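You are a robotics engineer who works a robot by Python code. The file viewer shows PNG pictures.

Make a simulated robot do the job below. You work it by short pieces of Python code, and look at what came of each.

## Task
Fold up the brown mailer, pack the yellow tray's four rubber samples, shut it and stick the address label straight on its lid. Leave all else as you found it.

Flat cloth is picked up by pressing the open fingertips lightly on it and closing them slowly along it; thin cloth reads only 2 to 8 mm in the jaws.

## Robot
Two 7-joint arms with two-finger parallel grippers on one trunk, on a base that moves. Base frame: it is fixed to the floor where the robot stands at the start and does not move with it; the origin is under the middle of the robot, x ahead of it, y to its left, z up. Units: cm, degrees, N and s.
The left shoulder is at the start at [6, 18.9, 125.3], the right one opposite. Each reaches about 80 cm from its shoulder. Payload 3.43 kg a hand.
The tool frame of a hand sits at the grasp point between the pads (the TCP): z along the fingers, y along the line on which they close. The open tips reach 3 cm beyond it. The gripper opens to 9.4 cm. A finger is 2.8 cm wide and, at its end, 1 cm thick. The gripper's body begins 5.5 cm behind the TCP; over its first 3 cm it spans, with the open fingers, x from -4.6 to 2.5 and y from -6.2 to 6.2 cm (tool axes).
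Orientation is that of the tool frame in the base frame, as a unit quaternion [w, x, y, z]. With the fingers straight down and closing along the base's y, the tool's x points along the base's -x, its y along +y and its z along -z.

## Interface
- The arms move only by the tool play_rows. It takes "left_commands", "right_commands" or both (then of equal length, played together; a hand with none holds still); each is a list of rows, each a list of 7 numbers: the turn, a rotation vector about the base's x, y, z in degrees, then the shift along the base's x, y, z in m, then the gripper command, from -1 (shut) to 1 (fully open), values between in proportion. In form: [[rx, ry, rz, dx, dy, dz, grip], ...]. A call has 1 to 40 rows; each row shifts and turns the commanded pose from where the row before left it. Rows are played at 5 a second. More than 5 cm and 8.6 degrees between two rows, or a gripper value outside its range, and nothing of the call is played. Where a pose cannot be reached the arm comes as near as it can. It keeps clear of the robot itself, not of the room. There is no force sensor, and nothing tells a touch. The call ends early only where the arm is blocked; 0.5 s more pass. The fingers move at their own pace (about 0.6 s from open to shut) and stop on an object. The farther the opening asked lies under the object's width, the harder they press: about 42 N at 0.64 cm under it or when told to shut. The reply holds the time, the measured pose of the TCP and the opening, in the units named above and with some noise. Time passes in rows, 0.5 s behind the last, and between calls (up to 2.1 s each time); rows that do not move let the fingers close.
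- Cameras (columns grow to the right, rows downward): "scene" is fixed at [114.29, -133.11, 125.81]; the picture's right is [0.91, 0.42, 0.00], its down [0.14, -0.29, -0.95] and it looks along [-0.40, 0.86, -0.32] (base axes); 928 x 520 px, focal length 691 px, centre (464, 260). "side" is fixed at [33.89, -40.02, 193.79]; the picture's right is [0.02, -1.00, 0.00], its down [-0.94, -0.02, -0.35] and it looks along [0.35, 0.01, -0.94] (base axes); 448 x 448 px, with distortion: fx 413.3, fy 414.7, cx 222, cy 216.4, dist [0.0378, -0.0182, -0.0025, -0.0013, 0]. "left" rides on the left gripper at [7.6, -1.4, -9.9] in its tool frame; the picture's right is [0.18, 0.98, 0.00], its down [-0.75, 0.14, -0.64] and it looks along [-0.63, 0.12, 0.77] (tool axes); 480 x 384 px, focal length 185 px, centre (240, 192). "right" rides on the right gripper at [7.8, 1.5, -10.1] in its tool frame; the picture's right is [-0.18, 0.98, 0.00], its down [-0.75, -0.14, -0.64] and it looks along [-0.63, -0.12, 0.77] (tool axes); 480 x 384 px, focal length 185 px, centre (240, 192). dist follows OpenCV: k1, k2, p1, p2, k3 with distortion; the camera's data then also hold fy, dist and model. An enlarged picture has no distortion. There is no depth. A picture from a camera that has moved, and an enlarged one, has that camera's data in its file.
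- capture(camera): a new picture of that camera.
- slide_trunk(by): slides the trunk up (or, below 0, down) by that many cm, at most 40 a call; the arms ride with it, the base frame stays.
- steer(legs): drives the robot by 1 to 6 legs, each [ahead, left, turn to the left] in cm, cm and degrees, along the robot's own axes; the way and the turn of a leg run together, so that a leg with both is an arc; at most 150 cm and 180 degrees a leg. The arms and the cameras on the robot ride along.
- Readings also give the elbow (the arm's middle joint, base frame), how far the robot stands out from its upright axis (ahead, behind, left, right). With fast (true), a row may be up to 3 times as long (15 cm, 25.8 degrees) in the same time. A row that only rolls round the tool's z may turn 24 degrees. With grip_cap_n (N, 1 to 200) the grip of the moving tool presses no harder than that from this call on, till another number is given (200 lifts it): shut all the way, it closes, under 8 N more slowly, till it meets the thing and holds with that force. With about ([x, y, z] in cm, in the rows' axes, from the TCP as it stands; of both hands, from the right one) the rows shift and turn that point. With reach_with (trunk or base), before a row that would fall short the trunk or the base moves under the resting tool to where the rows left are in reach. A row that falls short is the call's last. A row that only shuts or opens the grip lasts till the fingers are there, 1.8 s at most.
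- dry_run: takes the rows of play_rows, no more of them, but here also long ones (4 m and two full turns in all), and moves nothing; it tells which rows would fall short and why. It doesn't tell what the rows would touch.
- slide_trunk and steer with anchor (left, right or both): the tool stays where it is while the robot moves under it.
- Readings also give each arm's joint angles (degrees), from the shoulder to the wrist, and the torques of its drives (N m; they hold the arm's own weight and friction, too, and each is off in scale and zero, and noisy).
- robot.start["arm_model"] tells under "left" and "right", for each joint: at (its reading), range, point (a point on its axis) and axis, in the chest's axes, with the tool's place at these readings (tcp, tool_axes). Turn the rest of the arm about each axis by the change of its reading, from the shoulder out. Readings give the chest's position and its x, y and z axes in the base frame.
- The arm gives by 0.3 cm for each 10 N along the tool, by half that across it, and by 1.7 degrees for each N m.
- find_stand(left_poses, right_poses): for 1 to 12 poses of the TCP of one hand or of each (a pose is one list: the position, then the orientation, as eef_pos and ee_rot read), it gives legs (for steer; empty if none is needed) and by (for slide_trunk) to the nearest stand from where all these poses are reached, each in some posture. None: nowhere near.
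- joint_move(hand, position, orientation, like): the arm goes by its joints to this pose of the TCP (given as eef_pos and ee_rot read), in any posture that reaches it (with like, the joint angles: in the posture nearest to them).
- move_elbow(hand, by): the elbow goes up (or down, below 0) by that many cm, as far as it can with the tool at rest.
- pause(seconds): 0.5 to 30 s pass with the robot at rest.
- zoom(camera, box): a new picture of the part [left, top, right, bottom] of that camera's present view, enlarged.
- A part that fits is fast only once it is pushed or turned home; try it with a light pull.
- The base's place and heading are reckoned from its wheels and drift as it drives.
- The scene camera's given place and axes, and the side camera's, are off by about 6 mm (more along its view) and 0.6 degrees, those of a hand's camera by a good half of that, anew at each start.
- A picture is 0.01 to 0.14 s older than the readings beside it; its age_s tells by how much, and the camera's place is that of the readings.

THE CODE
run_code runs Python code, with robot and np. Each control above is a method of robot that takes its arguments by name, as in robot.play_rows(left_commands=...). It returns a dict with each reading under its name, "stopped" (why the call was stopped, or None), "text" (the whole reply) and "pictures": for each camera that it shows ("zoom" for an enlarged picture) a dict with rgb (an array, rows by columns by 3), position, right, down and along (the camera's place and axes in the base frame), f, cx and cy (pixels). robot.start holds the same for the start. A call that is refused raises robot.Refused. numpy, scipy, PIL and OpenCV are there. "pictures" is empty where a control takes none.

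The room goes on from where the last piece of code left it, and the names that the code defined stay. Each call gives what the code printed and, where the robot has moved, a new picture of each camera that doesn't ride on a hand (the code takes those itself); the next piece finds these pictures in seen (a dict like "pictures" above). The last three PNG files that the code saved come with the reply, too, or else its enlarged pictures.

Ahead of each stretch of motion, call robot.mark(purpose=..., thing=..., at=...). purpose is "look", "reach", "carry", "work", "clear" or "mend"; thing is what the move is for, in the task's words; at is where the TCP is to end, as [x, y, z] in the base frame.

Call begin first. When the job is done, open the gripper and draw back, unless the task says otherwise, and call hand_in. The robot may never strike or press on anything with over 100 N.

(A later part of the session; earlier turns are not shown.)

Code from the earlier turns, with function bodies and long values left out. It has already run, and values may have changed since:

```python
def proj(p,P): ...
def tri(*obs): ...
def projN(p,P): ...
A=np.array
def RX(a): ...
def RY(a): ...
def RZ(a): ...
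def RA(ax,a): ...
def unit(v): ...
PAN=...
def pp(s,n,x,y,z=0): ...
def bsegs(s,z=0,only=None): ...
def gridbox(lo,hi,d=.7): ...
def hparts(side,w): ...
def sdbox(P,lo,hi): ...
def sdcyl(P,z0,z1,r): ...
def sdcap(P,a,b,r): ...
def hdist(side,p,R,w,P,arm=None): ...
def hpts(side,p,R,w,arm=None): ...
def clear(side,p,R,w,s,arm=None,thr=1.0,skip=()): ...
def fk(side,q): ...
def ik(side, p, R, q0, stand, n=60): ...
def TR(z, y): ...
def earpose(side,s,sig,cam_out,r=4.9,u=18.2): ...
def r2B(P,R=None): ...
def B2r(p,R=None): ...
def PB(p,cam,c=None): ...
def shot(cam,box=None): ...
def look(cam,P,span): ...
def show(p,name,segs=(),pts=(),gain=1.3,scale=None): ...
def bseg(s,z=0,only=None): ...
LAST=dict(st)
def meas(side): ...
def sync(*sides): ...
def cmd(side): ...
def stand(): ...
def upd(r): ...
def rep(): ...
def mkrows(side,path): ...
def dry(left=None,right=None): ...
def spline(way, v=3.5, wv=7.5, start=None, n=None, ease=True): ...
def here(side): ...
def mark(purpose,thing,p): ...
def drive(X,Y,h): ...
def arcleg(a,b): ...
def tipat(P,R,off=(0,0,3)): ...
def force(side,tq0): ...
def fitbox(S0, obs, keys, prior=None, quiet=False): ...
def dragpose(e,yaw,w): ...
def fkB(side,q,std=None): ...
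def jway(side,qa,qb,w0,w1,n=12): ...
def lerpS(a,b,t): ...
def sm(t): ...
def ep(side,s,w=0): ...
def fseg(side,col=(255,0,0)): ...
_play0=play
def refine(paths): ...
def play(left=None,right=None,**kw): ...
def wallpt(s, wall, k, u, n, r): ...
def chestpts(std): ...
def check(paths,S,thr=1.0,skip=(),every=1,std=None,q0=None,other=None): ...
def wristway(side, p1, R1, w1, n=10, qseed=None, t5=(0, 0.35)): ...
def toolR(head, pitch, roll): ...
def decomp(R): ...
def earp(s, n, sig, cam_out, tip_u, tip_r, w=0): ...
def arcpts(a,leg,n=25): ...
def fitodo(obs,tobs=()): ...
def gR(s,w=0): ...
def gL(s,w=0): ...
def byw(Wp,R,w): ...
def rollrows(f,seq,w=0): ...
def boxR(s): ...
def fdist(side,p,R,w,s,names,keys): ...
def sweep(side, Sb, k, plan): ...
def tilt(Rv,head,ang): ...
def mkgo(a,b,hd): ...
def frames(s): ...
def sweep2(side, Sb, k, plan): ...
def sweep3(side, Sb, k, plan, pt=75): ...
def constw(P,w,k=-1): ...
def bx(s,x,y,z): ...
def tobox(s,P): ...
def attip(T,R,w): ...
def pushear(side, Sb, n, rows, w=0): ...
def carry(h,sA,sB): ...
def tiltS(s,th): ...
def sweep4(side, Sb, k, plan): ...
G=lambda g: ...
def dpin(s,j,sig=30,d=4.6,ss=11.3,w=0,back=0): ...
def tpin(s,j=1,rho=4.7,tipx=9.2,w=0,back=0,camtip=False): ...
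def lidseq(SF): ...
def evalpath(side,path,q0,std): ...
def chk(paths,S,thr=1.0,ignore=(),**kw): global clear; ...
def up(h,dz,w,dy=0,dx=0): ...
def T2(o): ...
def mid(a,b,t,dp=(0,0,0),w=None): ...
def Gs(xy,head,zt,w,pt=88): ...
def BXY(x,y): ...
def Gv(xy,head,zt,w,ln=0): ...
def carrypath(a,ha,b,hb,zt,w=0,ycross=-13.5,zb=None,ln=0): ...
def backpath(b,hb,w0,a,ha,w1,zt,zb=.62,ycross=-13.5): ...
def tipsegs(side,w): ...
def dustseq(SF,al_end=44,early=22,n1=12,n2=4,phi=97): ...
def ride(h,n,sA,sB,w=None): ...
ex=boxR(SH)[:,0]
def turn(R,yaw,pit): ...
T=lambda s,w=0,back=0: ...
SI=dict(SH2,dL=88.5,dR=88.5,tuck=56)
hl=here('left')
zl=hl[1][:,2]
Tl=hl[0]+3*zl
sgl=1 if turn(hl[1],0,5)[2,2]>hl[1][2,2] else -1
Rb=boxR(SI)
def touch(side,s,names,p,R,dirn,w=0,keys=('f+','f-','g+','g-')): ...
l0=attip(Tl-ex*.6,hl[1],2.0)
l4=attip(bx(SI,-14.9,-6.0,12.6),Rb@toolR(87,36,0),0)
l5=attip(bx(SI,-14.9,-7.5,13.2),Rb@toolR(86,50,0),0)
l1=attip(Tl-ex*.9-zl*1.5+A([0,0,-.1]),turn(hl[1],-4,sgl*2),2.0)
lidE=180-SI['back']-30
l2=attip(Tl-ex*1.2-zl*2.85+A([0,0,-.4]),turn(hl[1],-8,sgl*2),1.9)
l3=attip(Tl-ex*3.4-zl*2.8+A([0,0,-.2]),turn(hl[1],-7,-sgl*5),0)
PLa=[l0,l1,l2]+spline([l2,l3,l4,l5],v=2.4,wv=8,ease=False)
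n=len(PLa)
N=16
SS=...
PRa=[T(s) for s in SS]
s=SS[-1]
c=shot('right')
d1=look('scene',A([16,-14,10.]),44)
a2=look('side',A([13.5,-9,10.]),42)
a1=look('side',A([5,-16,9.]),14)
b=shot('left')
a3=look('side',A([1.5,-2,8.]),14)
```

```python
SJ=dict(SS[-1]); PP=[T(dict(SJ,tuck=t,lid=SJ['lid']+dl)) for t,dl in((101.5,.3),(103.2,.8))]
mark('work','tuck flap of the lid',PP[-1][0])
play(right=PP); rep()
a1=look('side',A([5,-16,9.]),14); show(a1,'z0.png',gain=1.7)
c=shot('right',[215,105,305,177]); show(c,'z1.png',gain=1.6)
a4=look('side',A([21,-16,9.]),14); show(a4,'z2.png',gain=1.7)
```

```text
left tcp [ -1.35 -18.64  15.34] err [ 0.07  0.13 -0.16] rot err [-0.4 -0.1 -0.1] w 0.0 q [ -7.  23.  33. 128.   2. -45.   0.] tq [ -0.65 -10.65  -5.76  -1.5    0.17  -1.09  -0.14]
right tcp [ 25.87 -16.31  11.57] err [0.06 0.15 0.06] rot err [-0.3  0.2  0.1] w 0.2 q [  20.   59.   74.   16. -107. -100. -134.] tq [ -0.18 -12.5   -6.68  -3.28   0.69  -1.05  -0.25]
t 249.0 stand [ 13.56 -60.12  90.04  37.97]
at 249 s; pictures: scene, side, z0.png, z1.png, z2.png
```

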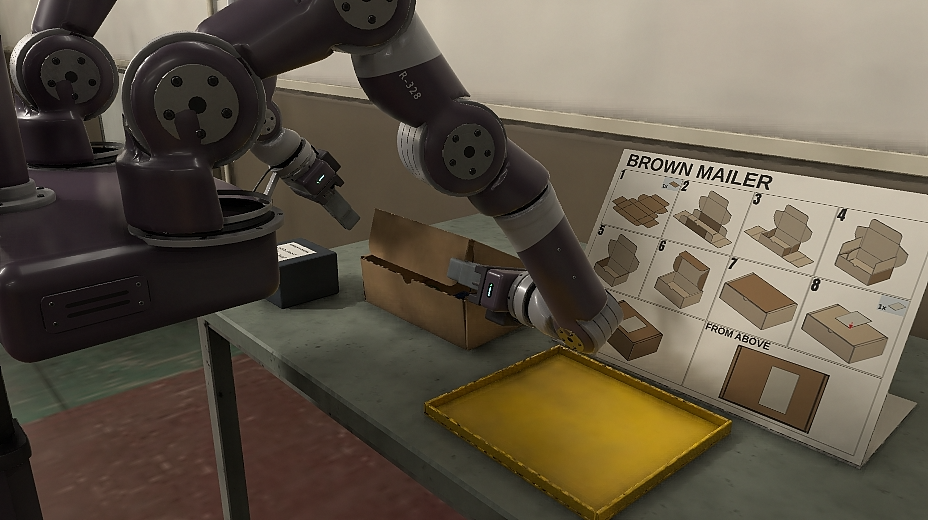

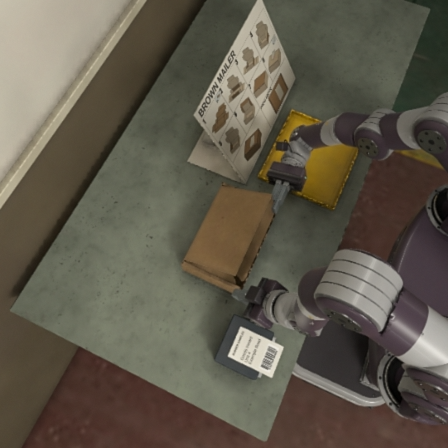

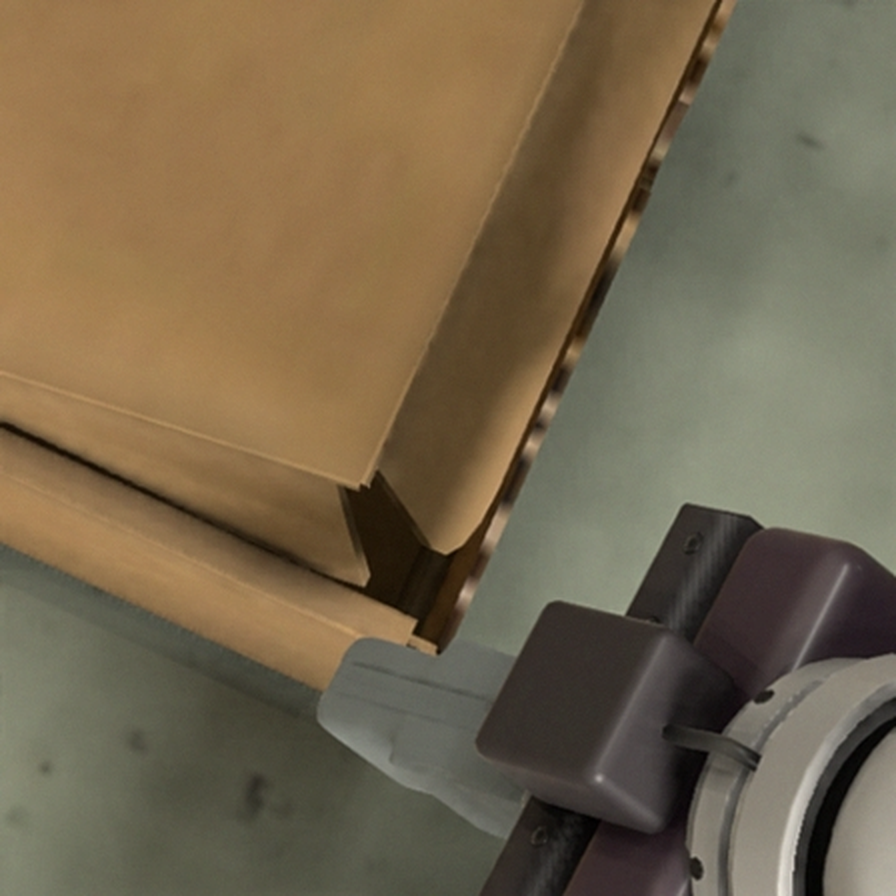

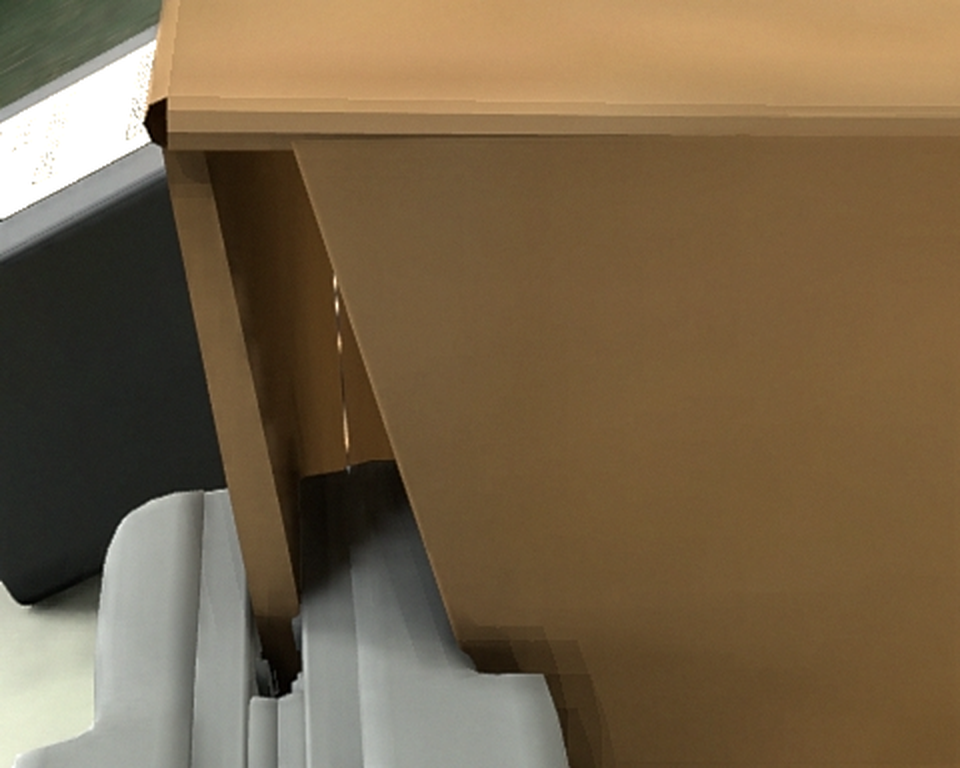

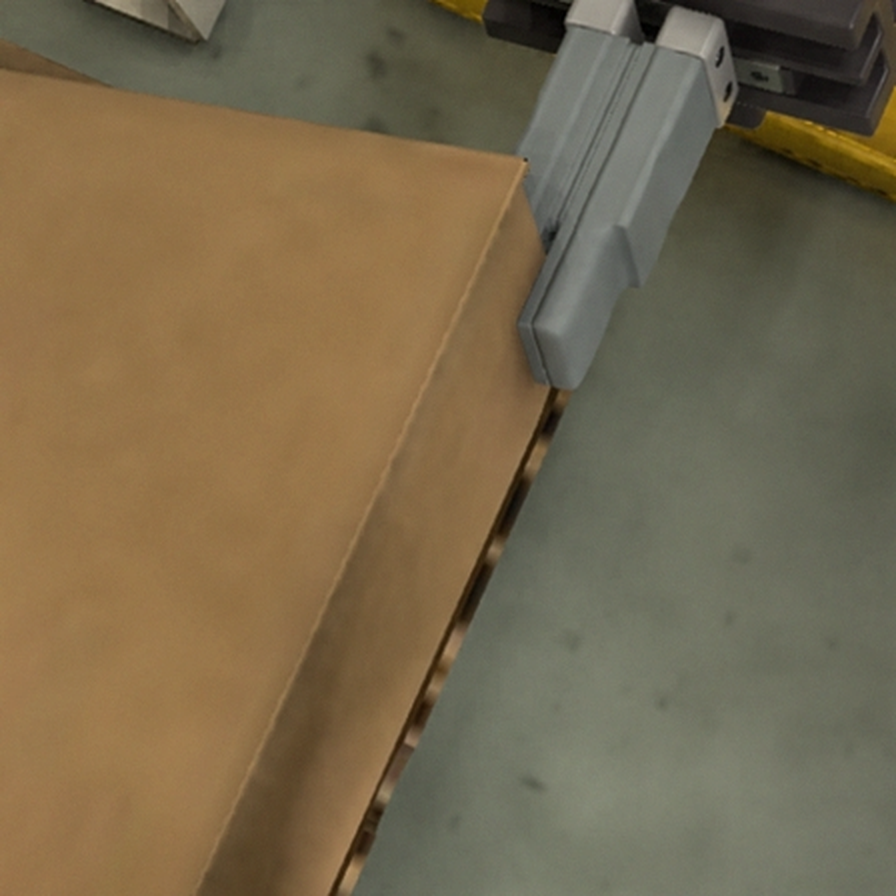

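```python
import inspect
rep()
s=dict(SJ,tuck=103.2,lid=SJ['lid']+0.8)
for k,v in PAN.items(): print(k,v)
for al in (29.2,28,27,26,25,24.5,24,23):
    s2=dict(s,lid=180-s['back']-al)
    tip=tobox(s2,pp(s2,'tuck',0,31.79+7.3)); cr=tobox(s2,pp(s2,'tuck',0,31.79))
    p,R,w=T(s2)
    print(al,'tip',tip.round(2),'crease',cr.round(2),'tcp',tobox(s2,p).round(2), clear('right',p,R,0.3,s2,thr=.5))
print(tobox(s,pp(s,'front',0,-8.13-7.9)))
p1=look('side',bx(s,0,-8,9),34); show(p1,'z0.png')
p2=look('scene',bx(s,0,-6,9),45); show(p2,'z1.png')
p3=shot('right'); show(p3,'z2.png')
```

```text
left tcp [ -1.35 -18.64  15.34] err [ 0.07  0.13 -0.16] rot err [-0.4 -0.1 -0.1] w 0.0 q [ -7.  23.  33. 128.   2. -45.   0.] tq [ -0.65 -10.65  -5.76  -1.5    0.17  -1.09  -0.14]
right tcp [ 25.87 -16.31  11.57] err [0.06 0.15 0.06] rot err [-0.3  0.2  0.1] w 0.2 q [  20.   59.   74.   16. -107. -100. -134.] tq [ -0.18 -12.5   -6.68  -3.28   0.69  -1.05  -0.25]
t 249.0 stand [ 13.56 -60.12  90.04  37.97]
base ([(-12.53, -8.13), (12.53, -8.13), (12.53, 8.13), (-12.53, 8.13)], None, None, None)
front ([(-12.22, -8.13), (12.22, -8.13), (12.22, -15.85), (-12.22, -15.85)], 'base', (0, -8.13), (-1, 0, 0))
back ([(-12.22, 8.13), (12.22, 8.13), (12.22, 15.95), (-12.22, 15.95)], 'base', (0, 8.13), (1, 0, 0))
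lid ([(-11.42, 15.95), (11.42, 15.95), (11.42, 31.79), (-11.42, 31.79)], 'back', (0, 15.95), (1, 0, 0))
tuck ([(-11, 31.79), (11, 31.79), (11, 37), (10.4, 38.5), (8.9, 39.1), (-8.9, 39.1), (-10.4, 38.5), (-11, 37)], 'lid', (0, 31.79), (1, 0, 0))
eFL ([(-12.22, -8.45), (-19.6, -8.45), (-19.95, -8.8), (-19.95, -14.12), (-17.42, -15.35), (-12.22, -15.68)], 'front', (-12.22, 0), (0, 1, 0))
eBL ([(-12.22, 8.45), (-19.6, 8.45), (-19.95, 8.8), (-19.95, 14.12), (-17.42, 15.35), (-12.22, 15.68)], 'back', (-12.22, 0), (0, 1, 0))
dL ([(-11.42, 16.2), (-13.3, 16.9), (-15.2, 18.4), (-16.9, 20.6), (-18.3, 23), (-18.3, 28.7), (-11.42, 31.1)], 'lid', (-11.42, 0), (0, 1, 0))
oL ([(-12.53, -8.25), (-20.37, -8.25), (-20.37, 8.25), (-12.53, 8.25)], 'base', (-12.53, 0), (0, 1, 0))
sL ([(-20.37, -7.82), (-20.99, -7.82), (-20.99, 7.82), (-20.37, 7.82)], 'oL', (-20.37, 0), (0, 1, 0))
iL ([(-20.99, -7.82), (-28.6, -7.55), (-28.6, 7.55), (-20.99, 7.82)], 'sL', (-20.99, 0), (0, 1, 0))
eFR ([(12.22, -8.45), (19.6, -8.45), (19.95, -8.8), (19.95, -14.12), (17.42, -15.35), (12.22, -15.68)], 'front', (12.22, 0), (0, -1, 0))
eBR ([(12.22, 8.45), (19.6, 8.45), (19.95, 8.8), (19.95, 14.12), (17.42, 15.35), (12.22, 15.68)], 'back', (12.22, 0), (0, -1, 0))
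dR ([(11.42, 16.2), (13.3, 16.9), (15.2, 18.4), (16.9, 20.6), (18.3, 23), (18.3, 28.7), (11.42, 31.1)], 'lid', (11.42, 0), (0, -1, 0))
oR ([(12.53, -8.25), (20.37, -8.25), (20.37, 8.25), (12.53, 8.25)], 'base', (12.53, 0), (0, -1, 0))
sR ([(20.37, -7.82), (20.99, -7.82), (20.99, 7.82), (20.37, 7.82)], 'oR', (20.37, 0), (0, -1, 0))
iR ([(20.99, -7.82), (28.6, -7.55), (28.6, 7.55), (20.99, 7.82)], 'sR', (20.99, 0), (0, -1, 0))
29.2 tip [ 0.   -8.02  8.67] crease [-0.   -6.01 15.69] tcp [12.15 -7.21 11.51] {'tuck:f-': -0.0, 'dR:f+': -0.3}
28 tip [ 0.   -8.03  8.34] crease [ 0.   -6.17 15.4 ] tcp [12.15 -7.28 11.19] {'tuck:f-': -0.0, 'dR:f+': -0.3}
27 tip [-0.   -8.04  8.07] crease [-0.   -6.3  15.15] tcp [12.15 -7.34 10.93] {'tuck:f-': -0.0, 'dR:f+': -0.3}
26 tip [ 0.   -8.04  7.79] crease [ 0.   -6.42 14.91] tcp [12.15 -7.38 10.67] {'tuck:f+': -0.0, 'dR:f+': -0.3}
25 tip [-0.   -8.03  7.51] crease [-0.   -6.54 14.66] tcp [12.15 -7.43 10.4 ] {'tuck:f-': -0.0, 'dR:f+': -0.3, 'oR:g+': 0.4, 'sR:g+': 0.4, 'iR:g+': 0.4}
24.5 tip [ 0.   -8.03  7.37] crease [ 0.   -6.6  14.53] tcp [12.15 -7.45 10.27] {'tuck:f+': -0.0, 'dR:f+': -0.3, 'oR:g+': 0.2, 'sR:g+': 0.2, 'iR:g+': 0.2}
24 tip [-0.   -8.02  7.24] crease [-0.   -6.65 14.41] tcp [12.15 -7.47 10.13] {'tuck:f-': -0.0, 'eFR:g+': 0.4, 'dR:f+': -0.3, 'oR:g+': 0.1, 'sR:g+': 0.1, 'iR:g+': 0.1}
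23 tip [-0.   -8.01  6.96] crease [-0.   -6.77 14.15] tcp [12.15 -7.51  9.87] {'front:g-': 0.4, 'tuck:f-': -0.0, 'eFR:g+': 0.2, 'dR:f+': -0.3, 'oR:g+': -0.1, 'sR:g+': -0.1, 'iR:g+': -0.1}
[-0.   -8.53  8.04]
at 249 s; pictures: z0.png, z1.png, z2.png
```

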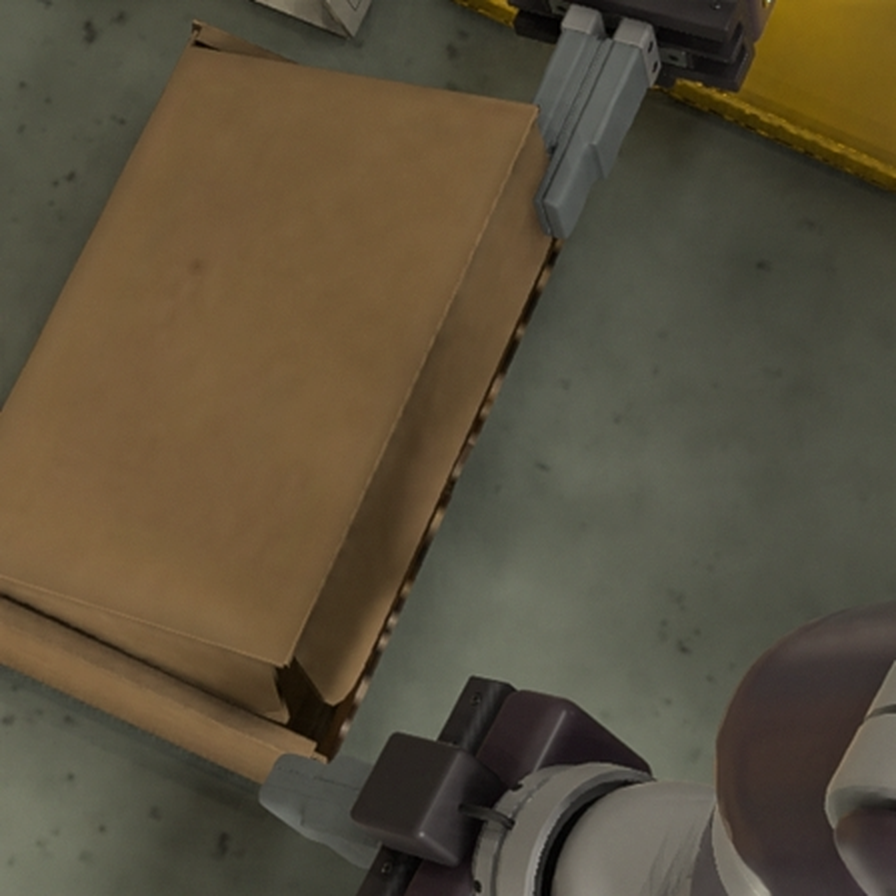

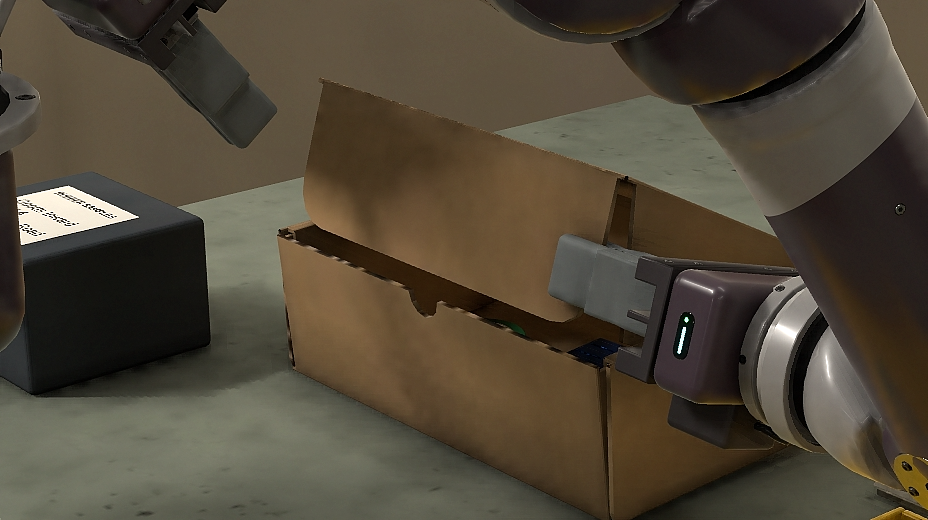

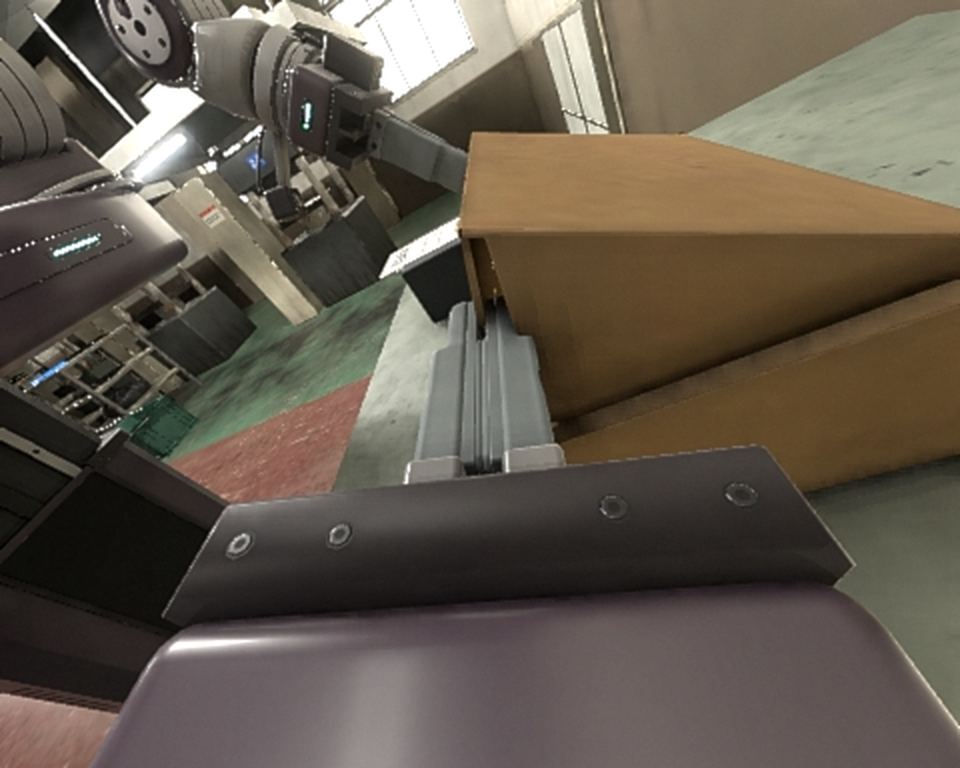

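```python
path=[T(dict(s,lid=180-s['back']-al)) for al in (28.2,27.2,26.2,25.2,24.7)]
mark('work','lid of the mailer (tuck into the front)',path[-1][0])
r=play(right=path)
s=dict(s,lid=180-s['back']-24.7)
rep()
p1=look('side',bx(s,0,-8,9),30); show(p1,'z0.png')
p2=look('scene',bx(s,0,-6,9),36); show(p2,'z1.png')
p3=shot('left'); show(p3,'z2.png')
```

```text
left tcp [ -1.36 -18.62  15.36] err [ 0.06  0.15 -0.14] rot err [-0.4 -0.1 -0.1] w 0.0 q [ -7.  24.  34. 128.   2. -45.   0.] tq [ -0.2  -10.93  -5.43  -1.15   0.24  -0.92  -0.08]
right tcp [ 25.82 -16.73  10.36] err [ 0.02 -0.04  0.04] rot err [-0.2  0.3  0.1] w 0.2 q [  21.   62.   71.   16. -107. -100. -140.] tq [ -0.04 -13.59  -5.95  -2.65   0.81  -1.02  -0.17]
t 250.5 stand [ 13.68 -59.98  90.04  38.15]
at 250 s; pictures: scene, side, z0.png, z1.png, z2.png
```

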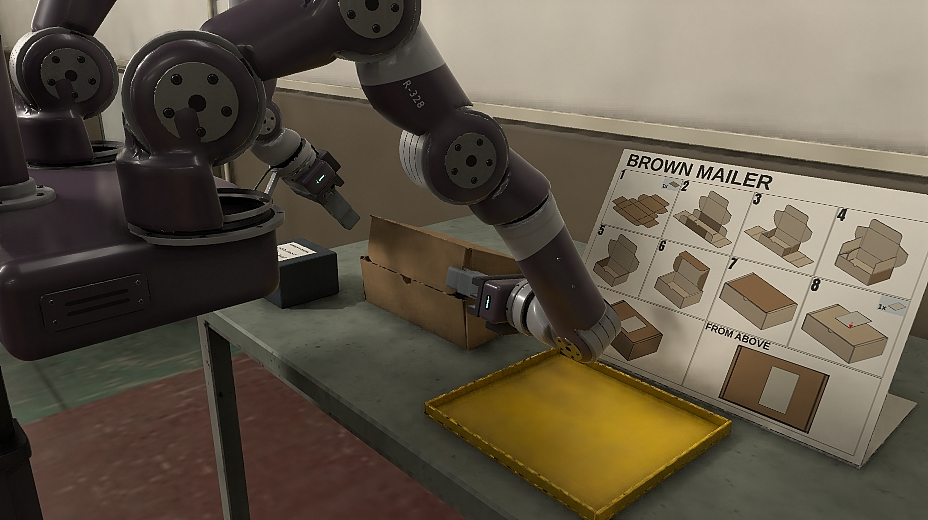

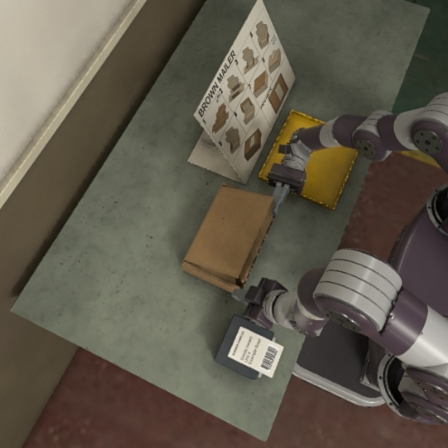

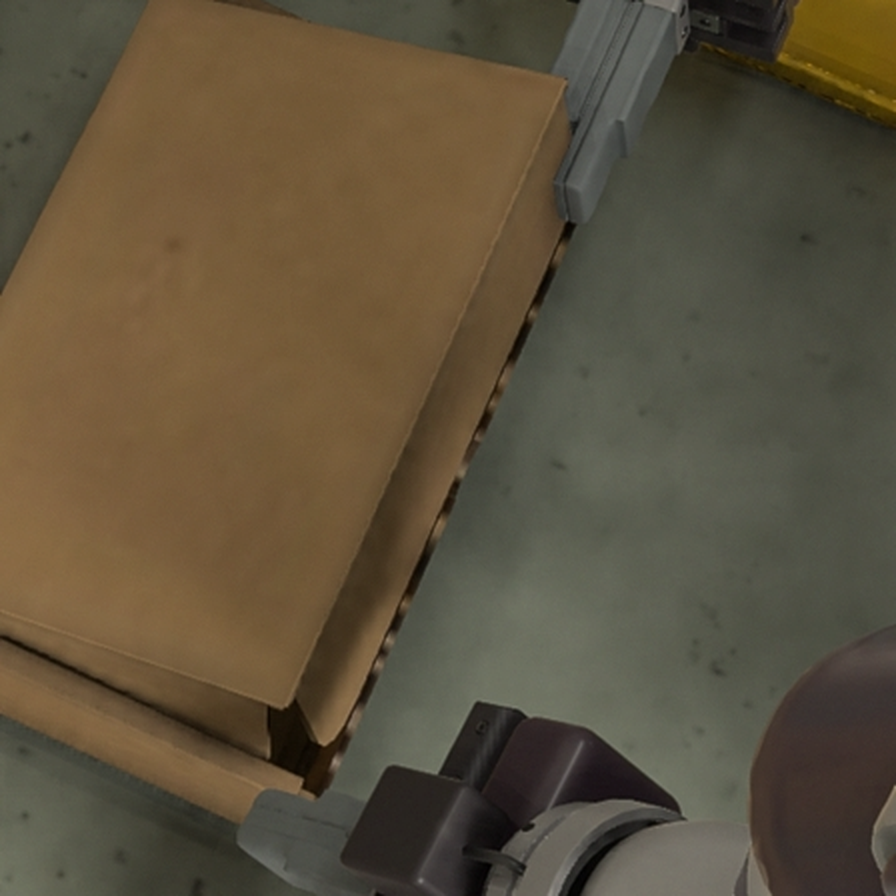

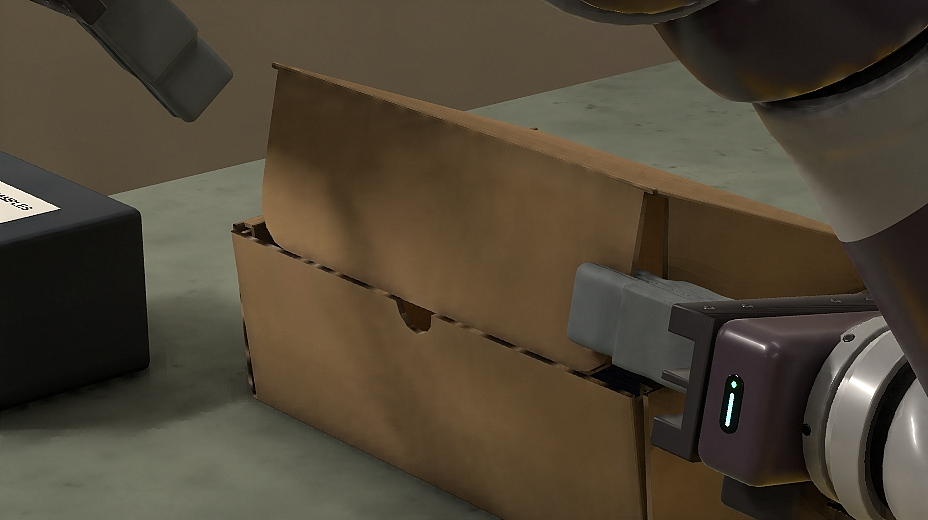

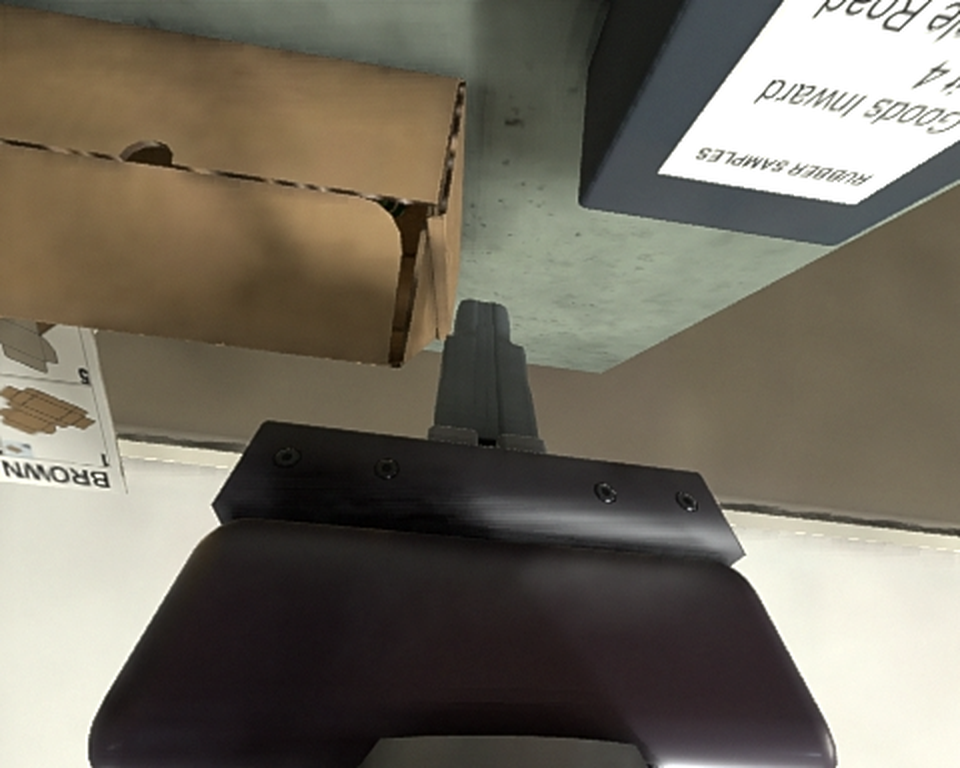

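```python
for x,(a,b) in ((-11.42,((292,706),(275,64))),(11.42,((566,77),(655,191)))):
    P=pp(s,'lid',x,31.79,-.15)
    print('model',P.round(2),(proj(p1,P)*2).round(),proj(p2,P).round(),a,b)
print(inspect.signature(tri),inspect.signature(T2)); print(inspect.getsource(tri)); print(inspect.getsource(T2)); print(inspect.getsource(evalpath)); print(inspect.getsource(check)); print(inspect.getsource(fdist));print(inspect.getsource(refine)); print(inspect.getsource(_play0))
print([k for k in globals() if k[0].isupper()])
```

```text
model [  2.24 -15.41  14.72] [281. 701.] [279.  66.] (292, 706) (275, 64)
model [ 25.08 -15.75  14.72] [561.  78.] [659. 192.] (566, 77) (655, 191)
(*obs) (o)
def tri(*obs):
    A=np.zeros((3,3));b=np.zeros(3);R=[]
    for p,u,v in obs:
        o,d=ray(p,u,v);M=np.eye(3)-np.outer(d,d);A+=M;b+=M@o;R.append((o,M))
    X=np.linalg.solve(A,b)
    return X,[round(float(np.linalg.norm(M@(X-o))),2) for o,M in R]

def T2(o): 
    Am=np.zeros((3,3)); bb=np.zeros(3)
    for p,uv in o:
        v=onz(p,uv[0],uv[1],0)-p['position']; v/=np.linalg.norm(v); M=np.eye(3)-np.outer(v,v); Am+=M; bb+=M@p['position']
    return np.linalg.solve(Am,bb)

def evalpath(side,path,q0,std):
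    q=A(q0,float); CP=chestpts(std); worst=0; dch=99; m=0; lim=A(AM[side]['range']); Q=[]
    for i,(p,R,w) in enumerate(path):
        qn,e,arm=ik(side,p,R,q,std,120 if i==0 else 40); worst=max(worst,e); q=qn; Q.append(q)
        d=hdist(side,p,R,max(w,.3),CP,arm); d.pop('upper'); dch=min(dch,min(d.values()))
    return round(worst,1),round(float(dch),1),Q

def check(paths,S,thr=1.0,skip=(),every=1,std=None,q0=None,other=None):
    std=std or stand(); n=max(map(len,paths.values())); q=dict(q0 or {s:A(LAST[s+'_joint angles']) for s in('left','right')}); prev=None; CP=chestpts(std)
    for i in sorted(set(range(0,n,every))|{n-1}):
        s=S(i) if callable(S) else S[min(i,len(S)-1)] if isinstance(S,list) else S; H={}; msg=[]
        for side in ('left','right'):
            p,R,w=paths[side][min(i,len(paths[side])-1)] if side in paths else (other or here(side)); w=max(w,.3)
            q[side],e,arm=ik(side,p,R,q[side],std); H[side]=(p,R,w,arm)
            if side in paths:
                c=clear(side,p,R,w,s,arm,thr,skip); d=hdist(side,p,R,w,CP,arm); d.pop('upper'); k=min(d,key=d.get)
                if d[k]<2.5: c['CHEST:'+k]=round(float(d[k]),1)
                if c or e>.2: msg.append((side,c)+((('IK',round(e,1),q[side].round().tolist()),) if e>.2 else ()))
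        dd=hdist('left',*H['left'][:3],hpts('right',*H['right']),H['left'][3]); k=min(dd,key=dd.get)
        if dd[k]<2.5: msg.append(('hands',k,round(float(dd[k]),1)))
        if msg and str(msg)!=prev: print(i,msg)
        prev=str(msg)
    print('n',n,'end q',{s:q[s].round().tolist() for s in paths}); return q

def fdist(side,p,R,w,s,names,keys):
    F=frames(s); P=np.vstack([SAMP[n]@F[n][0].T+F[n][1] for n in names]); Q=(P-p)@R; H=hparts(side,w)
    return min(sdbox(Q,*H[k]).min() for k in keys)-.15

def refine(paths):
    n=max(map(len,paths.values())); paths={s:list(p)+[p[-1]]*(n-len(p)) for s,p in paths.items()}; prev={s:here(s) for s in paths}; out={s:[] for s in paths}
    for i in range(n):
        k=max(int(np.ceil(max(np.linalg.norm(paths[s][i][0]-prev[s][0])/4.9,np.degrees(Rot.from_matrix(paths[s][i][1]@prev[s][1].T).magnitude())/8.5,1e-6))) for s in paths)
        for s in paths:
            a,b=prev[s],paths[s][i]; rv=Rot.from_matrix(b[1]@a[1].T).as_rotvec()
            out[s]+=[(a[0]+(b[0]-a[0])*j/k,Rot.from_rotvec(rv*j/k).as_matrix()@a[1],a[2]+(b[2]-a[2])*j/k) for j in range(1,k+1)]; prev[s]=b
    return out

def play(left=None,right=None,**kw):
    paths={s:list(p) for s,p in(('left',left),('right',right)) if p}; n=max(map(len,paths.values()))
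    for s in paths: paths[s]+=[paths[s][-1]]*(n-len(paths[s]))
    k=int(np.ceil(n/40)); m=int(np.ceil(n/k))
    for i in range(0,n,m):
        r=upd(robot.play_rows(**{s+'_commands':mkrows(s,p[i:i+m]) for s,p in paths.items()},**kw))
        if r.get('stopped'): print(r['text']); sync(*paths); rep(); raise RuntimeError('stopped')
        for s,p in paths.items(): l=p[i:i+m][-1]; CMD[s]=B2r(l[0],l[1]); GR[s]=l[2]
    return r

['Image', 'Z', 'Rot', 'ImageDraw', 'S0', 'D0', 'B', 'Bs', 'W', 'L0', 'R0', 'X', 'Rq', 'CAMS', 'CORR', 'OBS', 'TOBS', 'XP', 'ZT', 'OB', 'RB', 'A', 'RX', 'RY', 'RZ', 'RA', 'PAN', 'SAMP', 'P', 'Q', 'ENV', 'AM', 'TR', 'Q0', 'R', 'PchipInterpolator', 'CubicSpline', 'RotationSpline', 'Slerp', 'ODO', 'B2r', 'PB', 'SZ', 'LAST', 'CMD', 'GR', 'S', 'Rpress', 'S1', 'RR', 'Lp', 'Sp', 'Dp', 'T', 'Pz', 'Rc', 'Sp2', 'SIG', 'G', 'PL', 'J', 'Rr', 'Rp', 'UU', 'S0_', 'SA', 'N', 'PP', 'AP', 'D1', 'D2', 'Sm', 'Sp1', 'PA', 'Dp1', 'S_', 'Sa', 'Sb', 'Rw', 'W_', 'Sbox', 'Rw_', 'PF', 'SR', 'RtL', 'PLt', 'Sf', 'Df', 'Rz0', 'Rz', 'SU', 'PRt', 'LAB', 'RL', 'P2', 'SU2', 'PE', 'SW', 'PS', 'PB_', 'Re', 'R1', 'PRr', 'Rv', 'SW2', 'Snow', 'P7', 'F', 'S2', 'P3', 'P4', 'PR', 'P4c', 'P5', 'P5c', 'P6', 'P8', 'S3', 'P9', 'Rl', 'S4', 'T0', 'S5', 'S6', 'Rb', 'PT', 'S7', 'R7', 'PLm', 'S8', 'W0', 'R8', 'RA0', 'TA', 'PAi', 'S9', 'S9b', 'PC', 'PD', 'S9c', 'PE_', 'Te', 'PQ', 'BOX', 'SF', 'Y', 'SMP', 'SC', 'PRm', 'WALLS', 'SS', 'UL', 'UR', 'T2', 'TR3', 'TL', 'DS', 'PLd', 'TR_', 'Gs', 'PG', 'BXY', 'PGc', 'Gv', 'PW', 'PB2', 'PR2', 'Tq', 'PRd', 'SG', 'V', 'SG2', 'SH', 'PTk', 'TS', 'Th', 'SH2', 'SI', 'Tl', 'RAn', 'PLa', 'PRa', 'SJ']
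at 250 s; pictures: none, as the robot has not moved
```

```python
RLp=toolR(75,60,0)
def lpress(al,dz=0,x=-2.0,sl=13.8,R=RLp):
    s2=dict(s,lid=180-s['back']-al); n=-frames(s2)['lid'][0][:,2]   # outer normal
    P=pp(s2,'lid',x,15.95+sl,-.15)
    h=touch('left',s2,['lid'],P-3*R[:,2]+A([0,0,.6]),R,[0,0,-1.])
    return (h[0]+A([0,0,dz]),R,0)
h0=here('left'); hT=lpress(24.7,-.1)
print(hT[0], -frames(s)['lid'][0][:,2])
way=[h0,(A([0.5,-18.2,18.6]),mid(h0,hT,.3)[1],0),(hT[0]+A([-3,-.5,2.4]),mid(h0,hT,.85)[1],0),(hT[0]+A([0,0,.9]),RLp,0)]
PL1=spline(way,v=3)+[(hT[0]+A([0,0,.35]),RLp,0),hT]
chk({'left':PL1},s,1.0); dry(left=PL1)
als=[22,19,16,13,10,7.5,5,3,1.5,0.5]
PL2=[lpress(a) for a in als]
for a,h in zip(als,PL2): print(a,h[0].round(2))
print(evalpath('left',PL1+PL2,LAST['left_joint angles'],stand())[:2],[q.round() for q in evalpath('left',PL1+PL2,LAST['left_joint angles'],stand())[2][::4]])
```

```text
[ 11.3  -15.15  17.59] [0.01 0.42 0.91]
6 [('left', {'lid:f-': 0.6, 'tuck:f-': 0.6})]
7 [('left', {'lid:f-': 0.1, 'tuck:f-': 0.3})]
8 [('left', {'lid:f+': -0.1, 'tuck:f-': 0.1})]
n 9 end q {'left': [-26.0, 24.0, 27.0, 112.0, 25.0, -13.0, -15.0]}
dry: every row is in reach
22 [ 11.3  -15.41  17.03]
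19 [ 11.29 -15.67  16.29]
16 [ 11.29 -15.9   15.54]
13 [ 11.29 -16.08  14.78]
10 [ 11.29 -16.24  14.  ]
7.5 [ 11.28 -16.33  13.36]
5 [ 11.28 -16.41  12.71]
3 [ 11.28 -16.44  12.18]
1.5 [ 11.28 -16.46  11.79]
0.5 [ 11.28 -16.47  11.53]
(0.0, 9.8) [array([ -8.,  14.,  42., 123.,   3., -38.,  -0.]), array([-22.,  17.,  28., 117.,  18., -14., -11.]), array([-26.,  24.,  27., 112.,  25., -13., -15.]), array([-27.,  26.,  32., 110.,  19., -18.,  -9.]), array([-27.,  29.,  35., 107.,  17., -21.,  -5.])]
at 250 s; pictures: scene, side
```

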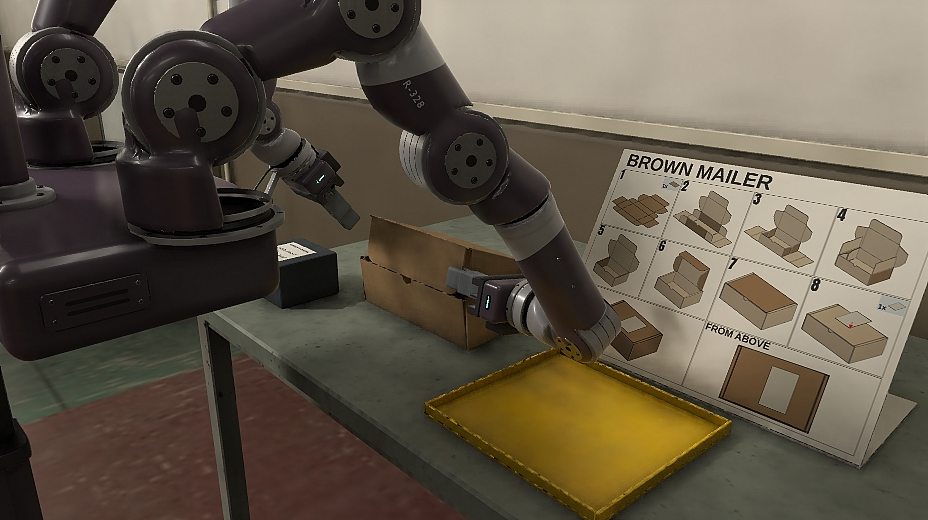

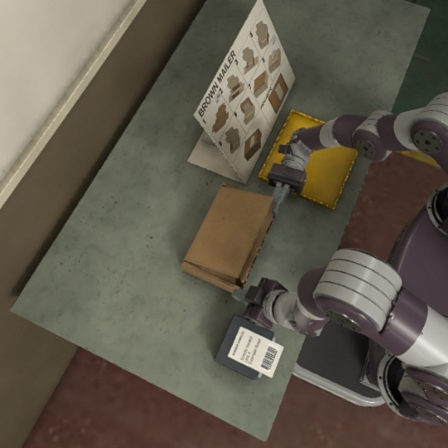

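```python
def lpress(al,dz=0,x=-1.5,sl=13.0,R=RLp):
    s2=dict(s,lid=180-s['back']-al)
    P=pp(s2,'lid',x,15.95+sl,-.15)
    h=touch('left',s2,['lid'],P-3*R[:,2]+A([0,0,.6]),R,[0,0,-1.])
    return (h[0]+A([0,0,dz]),R,0)
h0=here('left'); hT=lpress(24.7,-.1)
way=[h0,(A([0.5,-18.2,18.8]),mid(h0,hT,.3)[1],0),(hT[0]+A([-3,-.6,2.6]),mid(h0,hT,.85)[1],0),(hT[0]+A([0,0,.9]),RLp,0)]
PL1=spline(way,v=3)+[(hT[0]+A([0,0,.35]),RLp,0),hT]
chk({'left':PL1},s,1.0)
mark('reach','lid of the mailer',hT[0])
r=play(left=PL1); rep()
p1=look('side',bx(s,0,-6,9),34); show(p1,'z0.png')
p2=look('scene',bx(s,0,-6,11),36); show(p2,'z1.png')
p3=shot('right'); show(p3,'z2.png')
```

```text
6 [('left', {'lid:f-': 0.7})]
7 [('left', {'lid:f-': 0.2, 'tuck:f-': 0.8})]
8 [('left', {'lid:f-': -0.1, 'tuck:f-': 0.6})]
n 9 end q {'left': [-26.0, 26.0, 26.0, 110.0, 27.0, -13.0, -16.0]}
left tcp [ 11.84 -14.31  17.49] err [0.03 0.12 0.12] rot err [ 0.  -0.1 -0.4] w 0.0 q [-26.  29.  18. 115.  24. -13. -14.] tq [ -1.38 -10.03  -4.52  -1.78   0.22   0.17  -0.07]
right tcp [ 25.8  -16.59  10.32] err [ 0.   0.1 -0. ] rot err [-0.2 -0.1  0.1] w 0.2 q [  21.   61.   72.   16. -107. -100. -140.] tq [ -0.2  -14.95  -7.35  -3.3    1.26  -1.89  -0.12]
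t 252.6 stand [ 13.62 -60.11  90.04  37.76]
at 253 s; pictures: scene, side, z0.png, z1.png, z2.png
```

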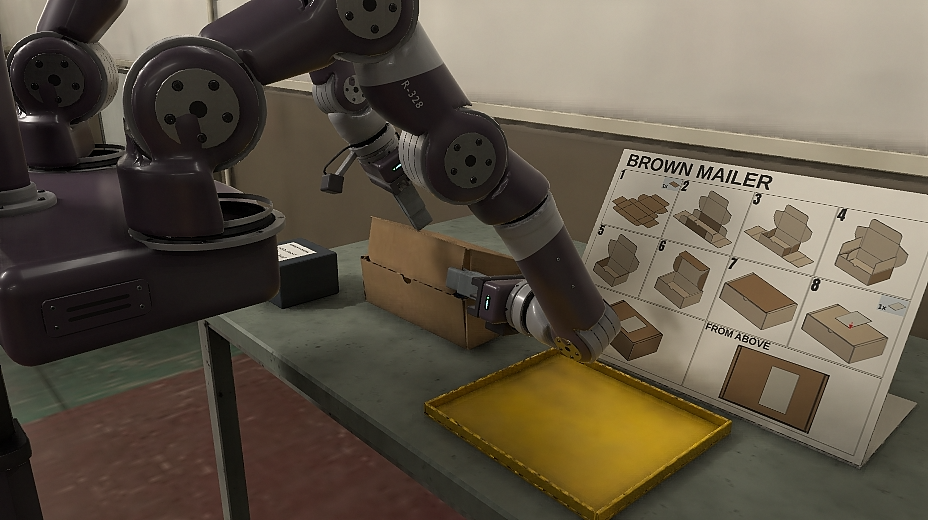

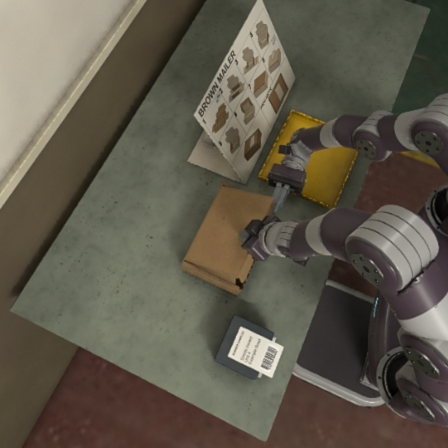

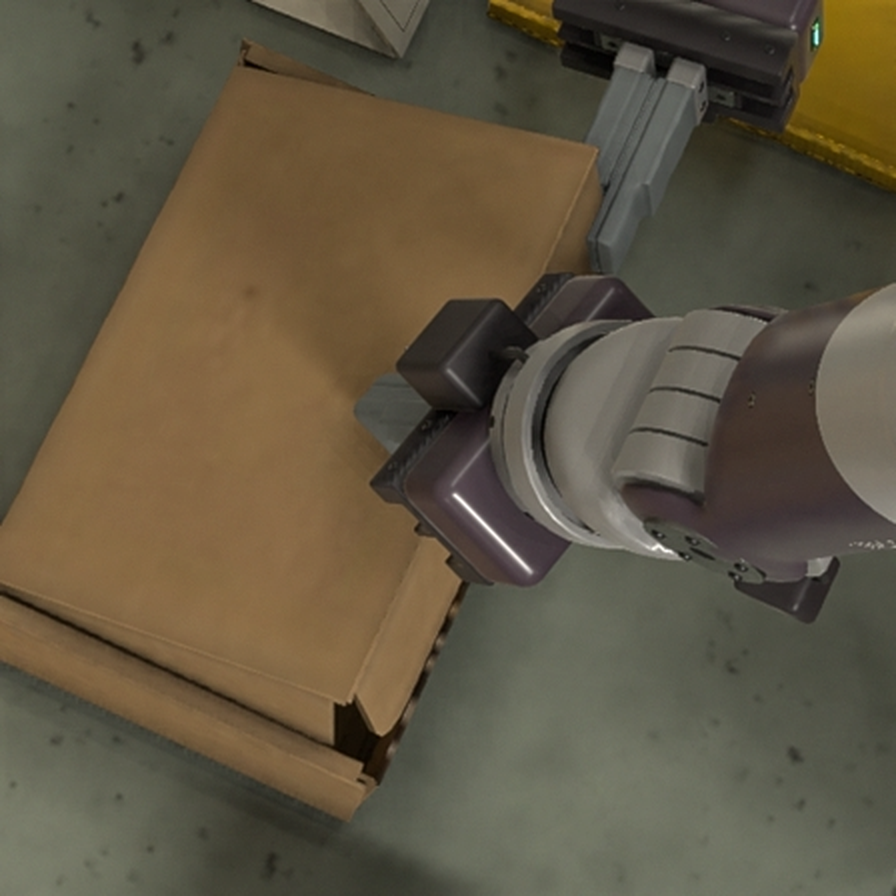

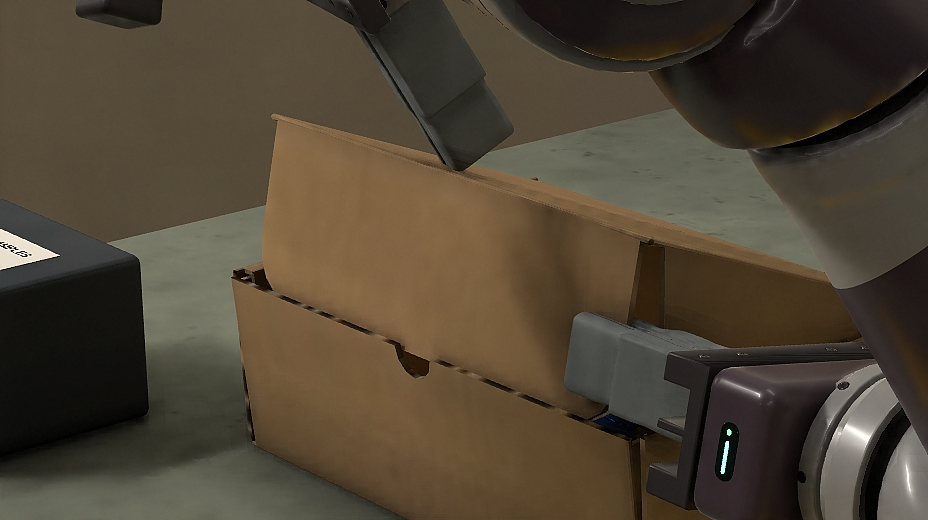

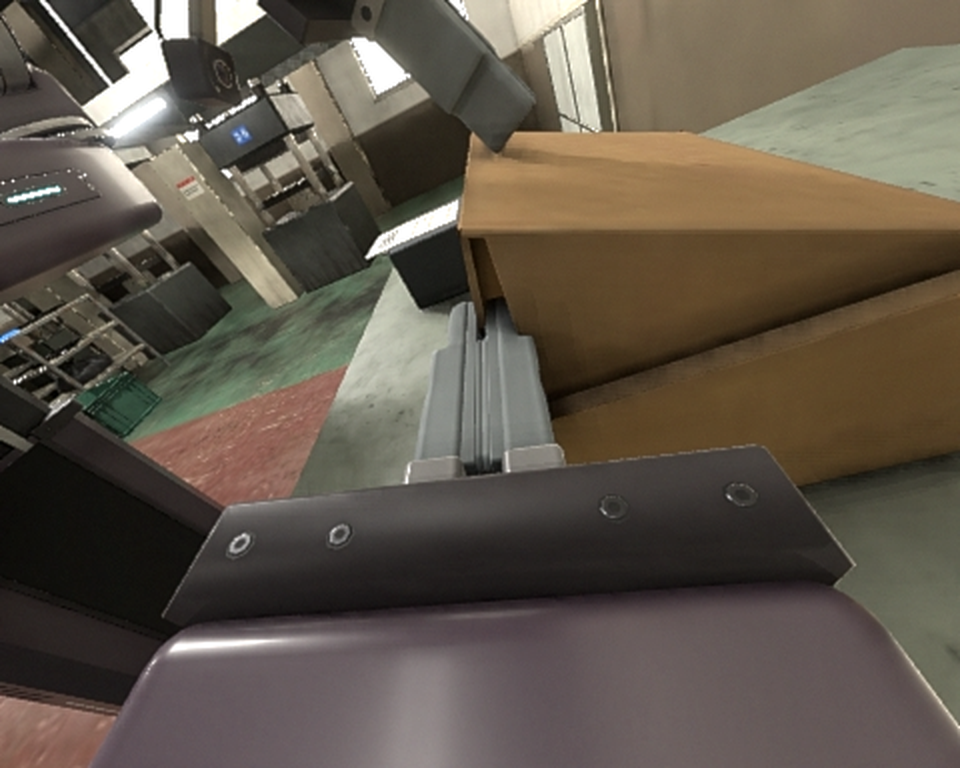

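```python
p,R,w=here('right'); ydir=R[:,1]*np.sign(-R[1,1])  # closing axis, toward the front
print(ydir,R[:,2])
zb=-R[:,2]
a=(p+ydir*.3+A([0,0,.1]),R,.95)
PRo=[(p+ydir*.15,R,.95),a,a,(a[0]+zb*1.2,R,.95),(a[0]+zb*3.2+A([0,0,.1]),R,.95),(a[0]+zb*5.5+A([0,0,.6]),R,.95),(a[0]+zb*6.5+A([0,0,1.5]),R,.95)]
chk({'right':PRo},s,.6); dry(right=PRo)
mark('clear','tuck of the lid',PRo[-1][0])
r=play(right=PRo); rep()
p1=look('side',bx(s,0,-6,9),34); show(p1,'z0.png')
p2=look('scene',bx(s,0,-6,11),36); show(p2,'z1.png')
p3=shot('right'); show(p3,'z2.png')
```

```text
[-0.01 -0.98  0.2 ] [-1.    0.01  0.  ]
0 [('right', {'tuck:f+': 0.2, 'eFR:g+': 0.6, 'dR:f+': -0.4, 'oR:g+': 0.3, 'sR:g+': 0.3, 'iR:g+': 0.3})]
1 [('right', {'tuck:f+': 0.0, 'dR:f+': -0.3, 'oR:g+': 0.4, 'sR:g+': 0.4, 'iR:g+': 0.4})]
3 [('right', {'tuck:f+': 0.0, 'dR:f+': -0.3})]
n 7 end q {'right': [29.0, 63.0, 57.0, 31.0, -115.0, -103.0, -143.0]}
dry: every row is in reach
left tcp [ 11.87 -14.53  17.24] err [ 0.06 -0.1  -0.13] rot err [-0.2 -0.1 -0.3] w 0.0 q [-26.  29.  18. 115.  24. -13. -14.] tq [ -0.85 -12.46  -7.16  -2.87   0.19  -0.64  -0.15]
right tcp [ 32.52 -16.92  12.02] err [0.22 0.16 0.04] rot err [0.2 0.3 0. ] w 0.95 q [  29.   62.   66.   19. -114. -105. -138.] tq [ -0.45 -13.55  -6.46  -2.38   0.6   -1.17  -0.01]
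t 254.4 stand [ 13.65 -60.12  90.04  37.76]
at 254 s; pictures: scene, side, z0.png, z1.png, z2.png
```

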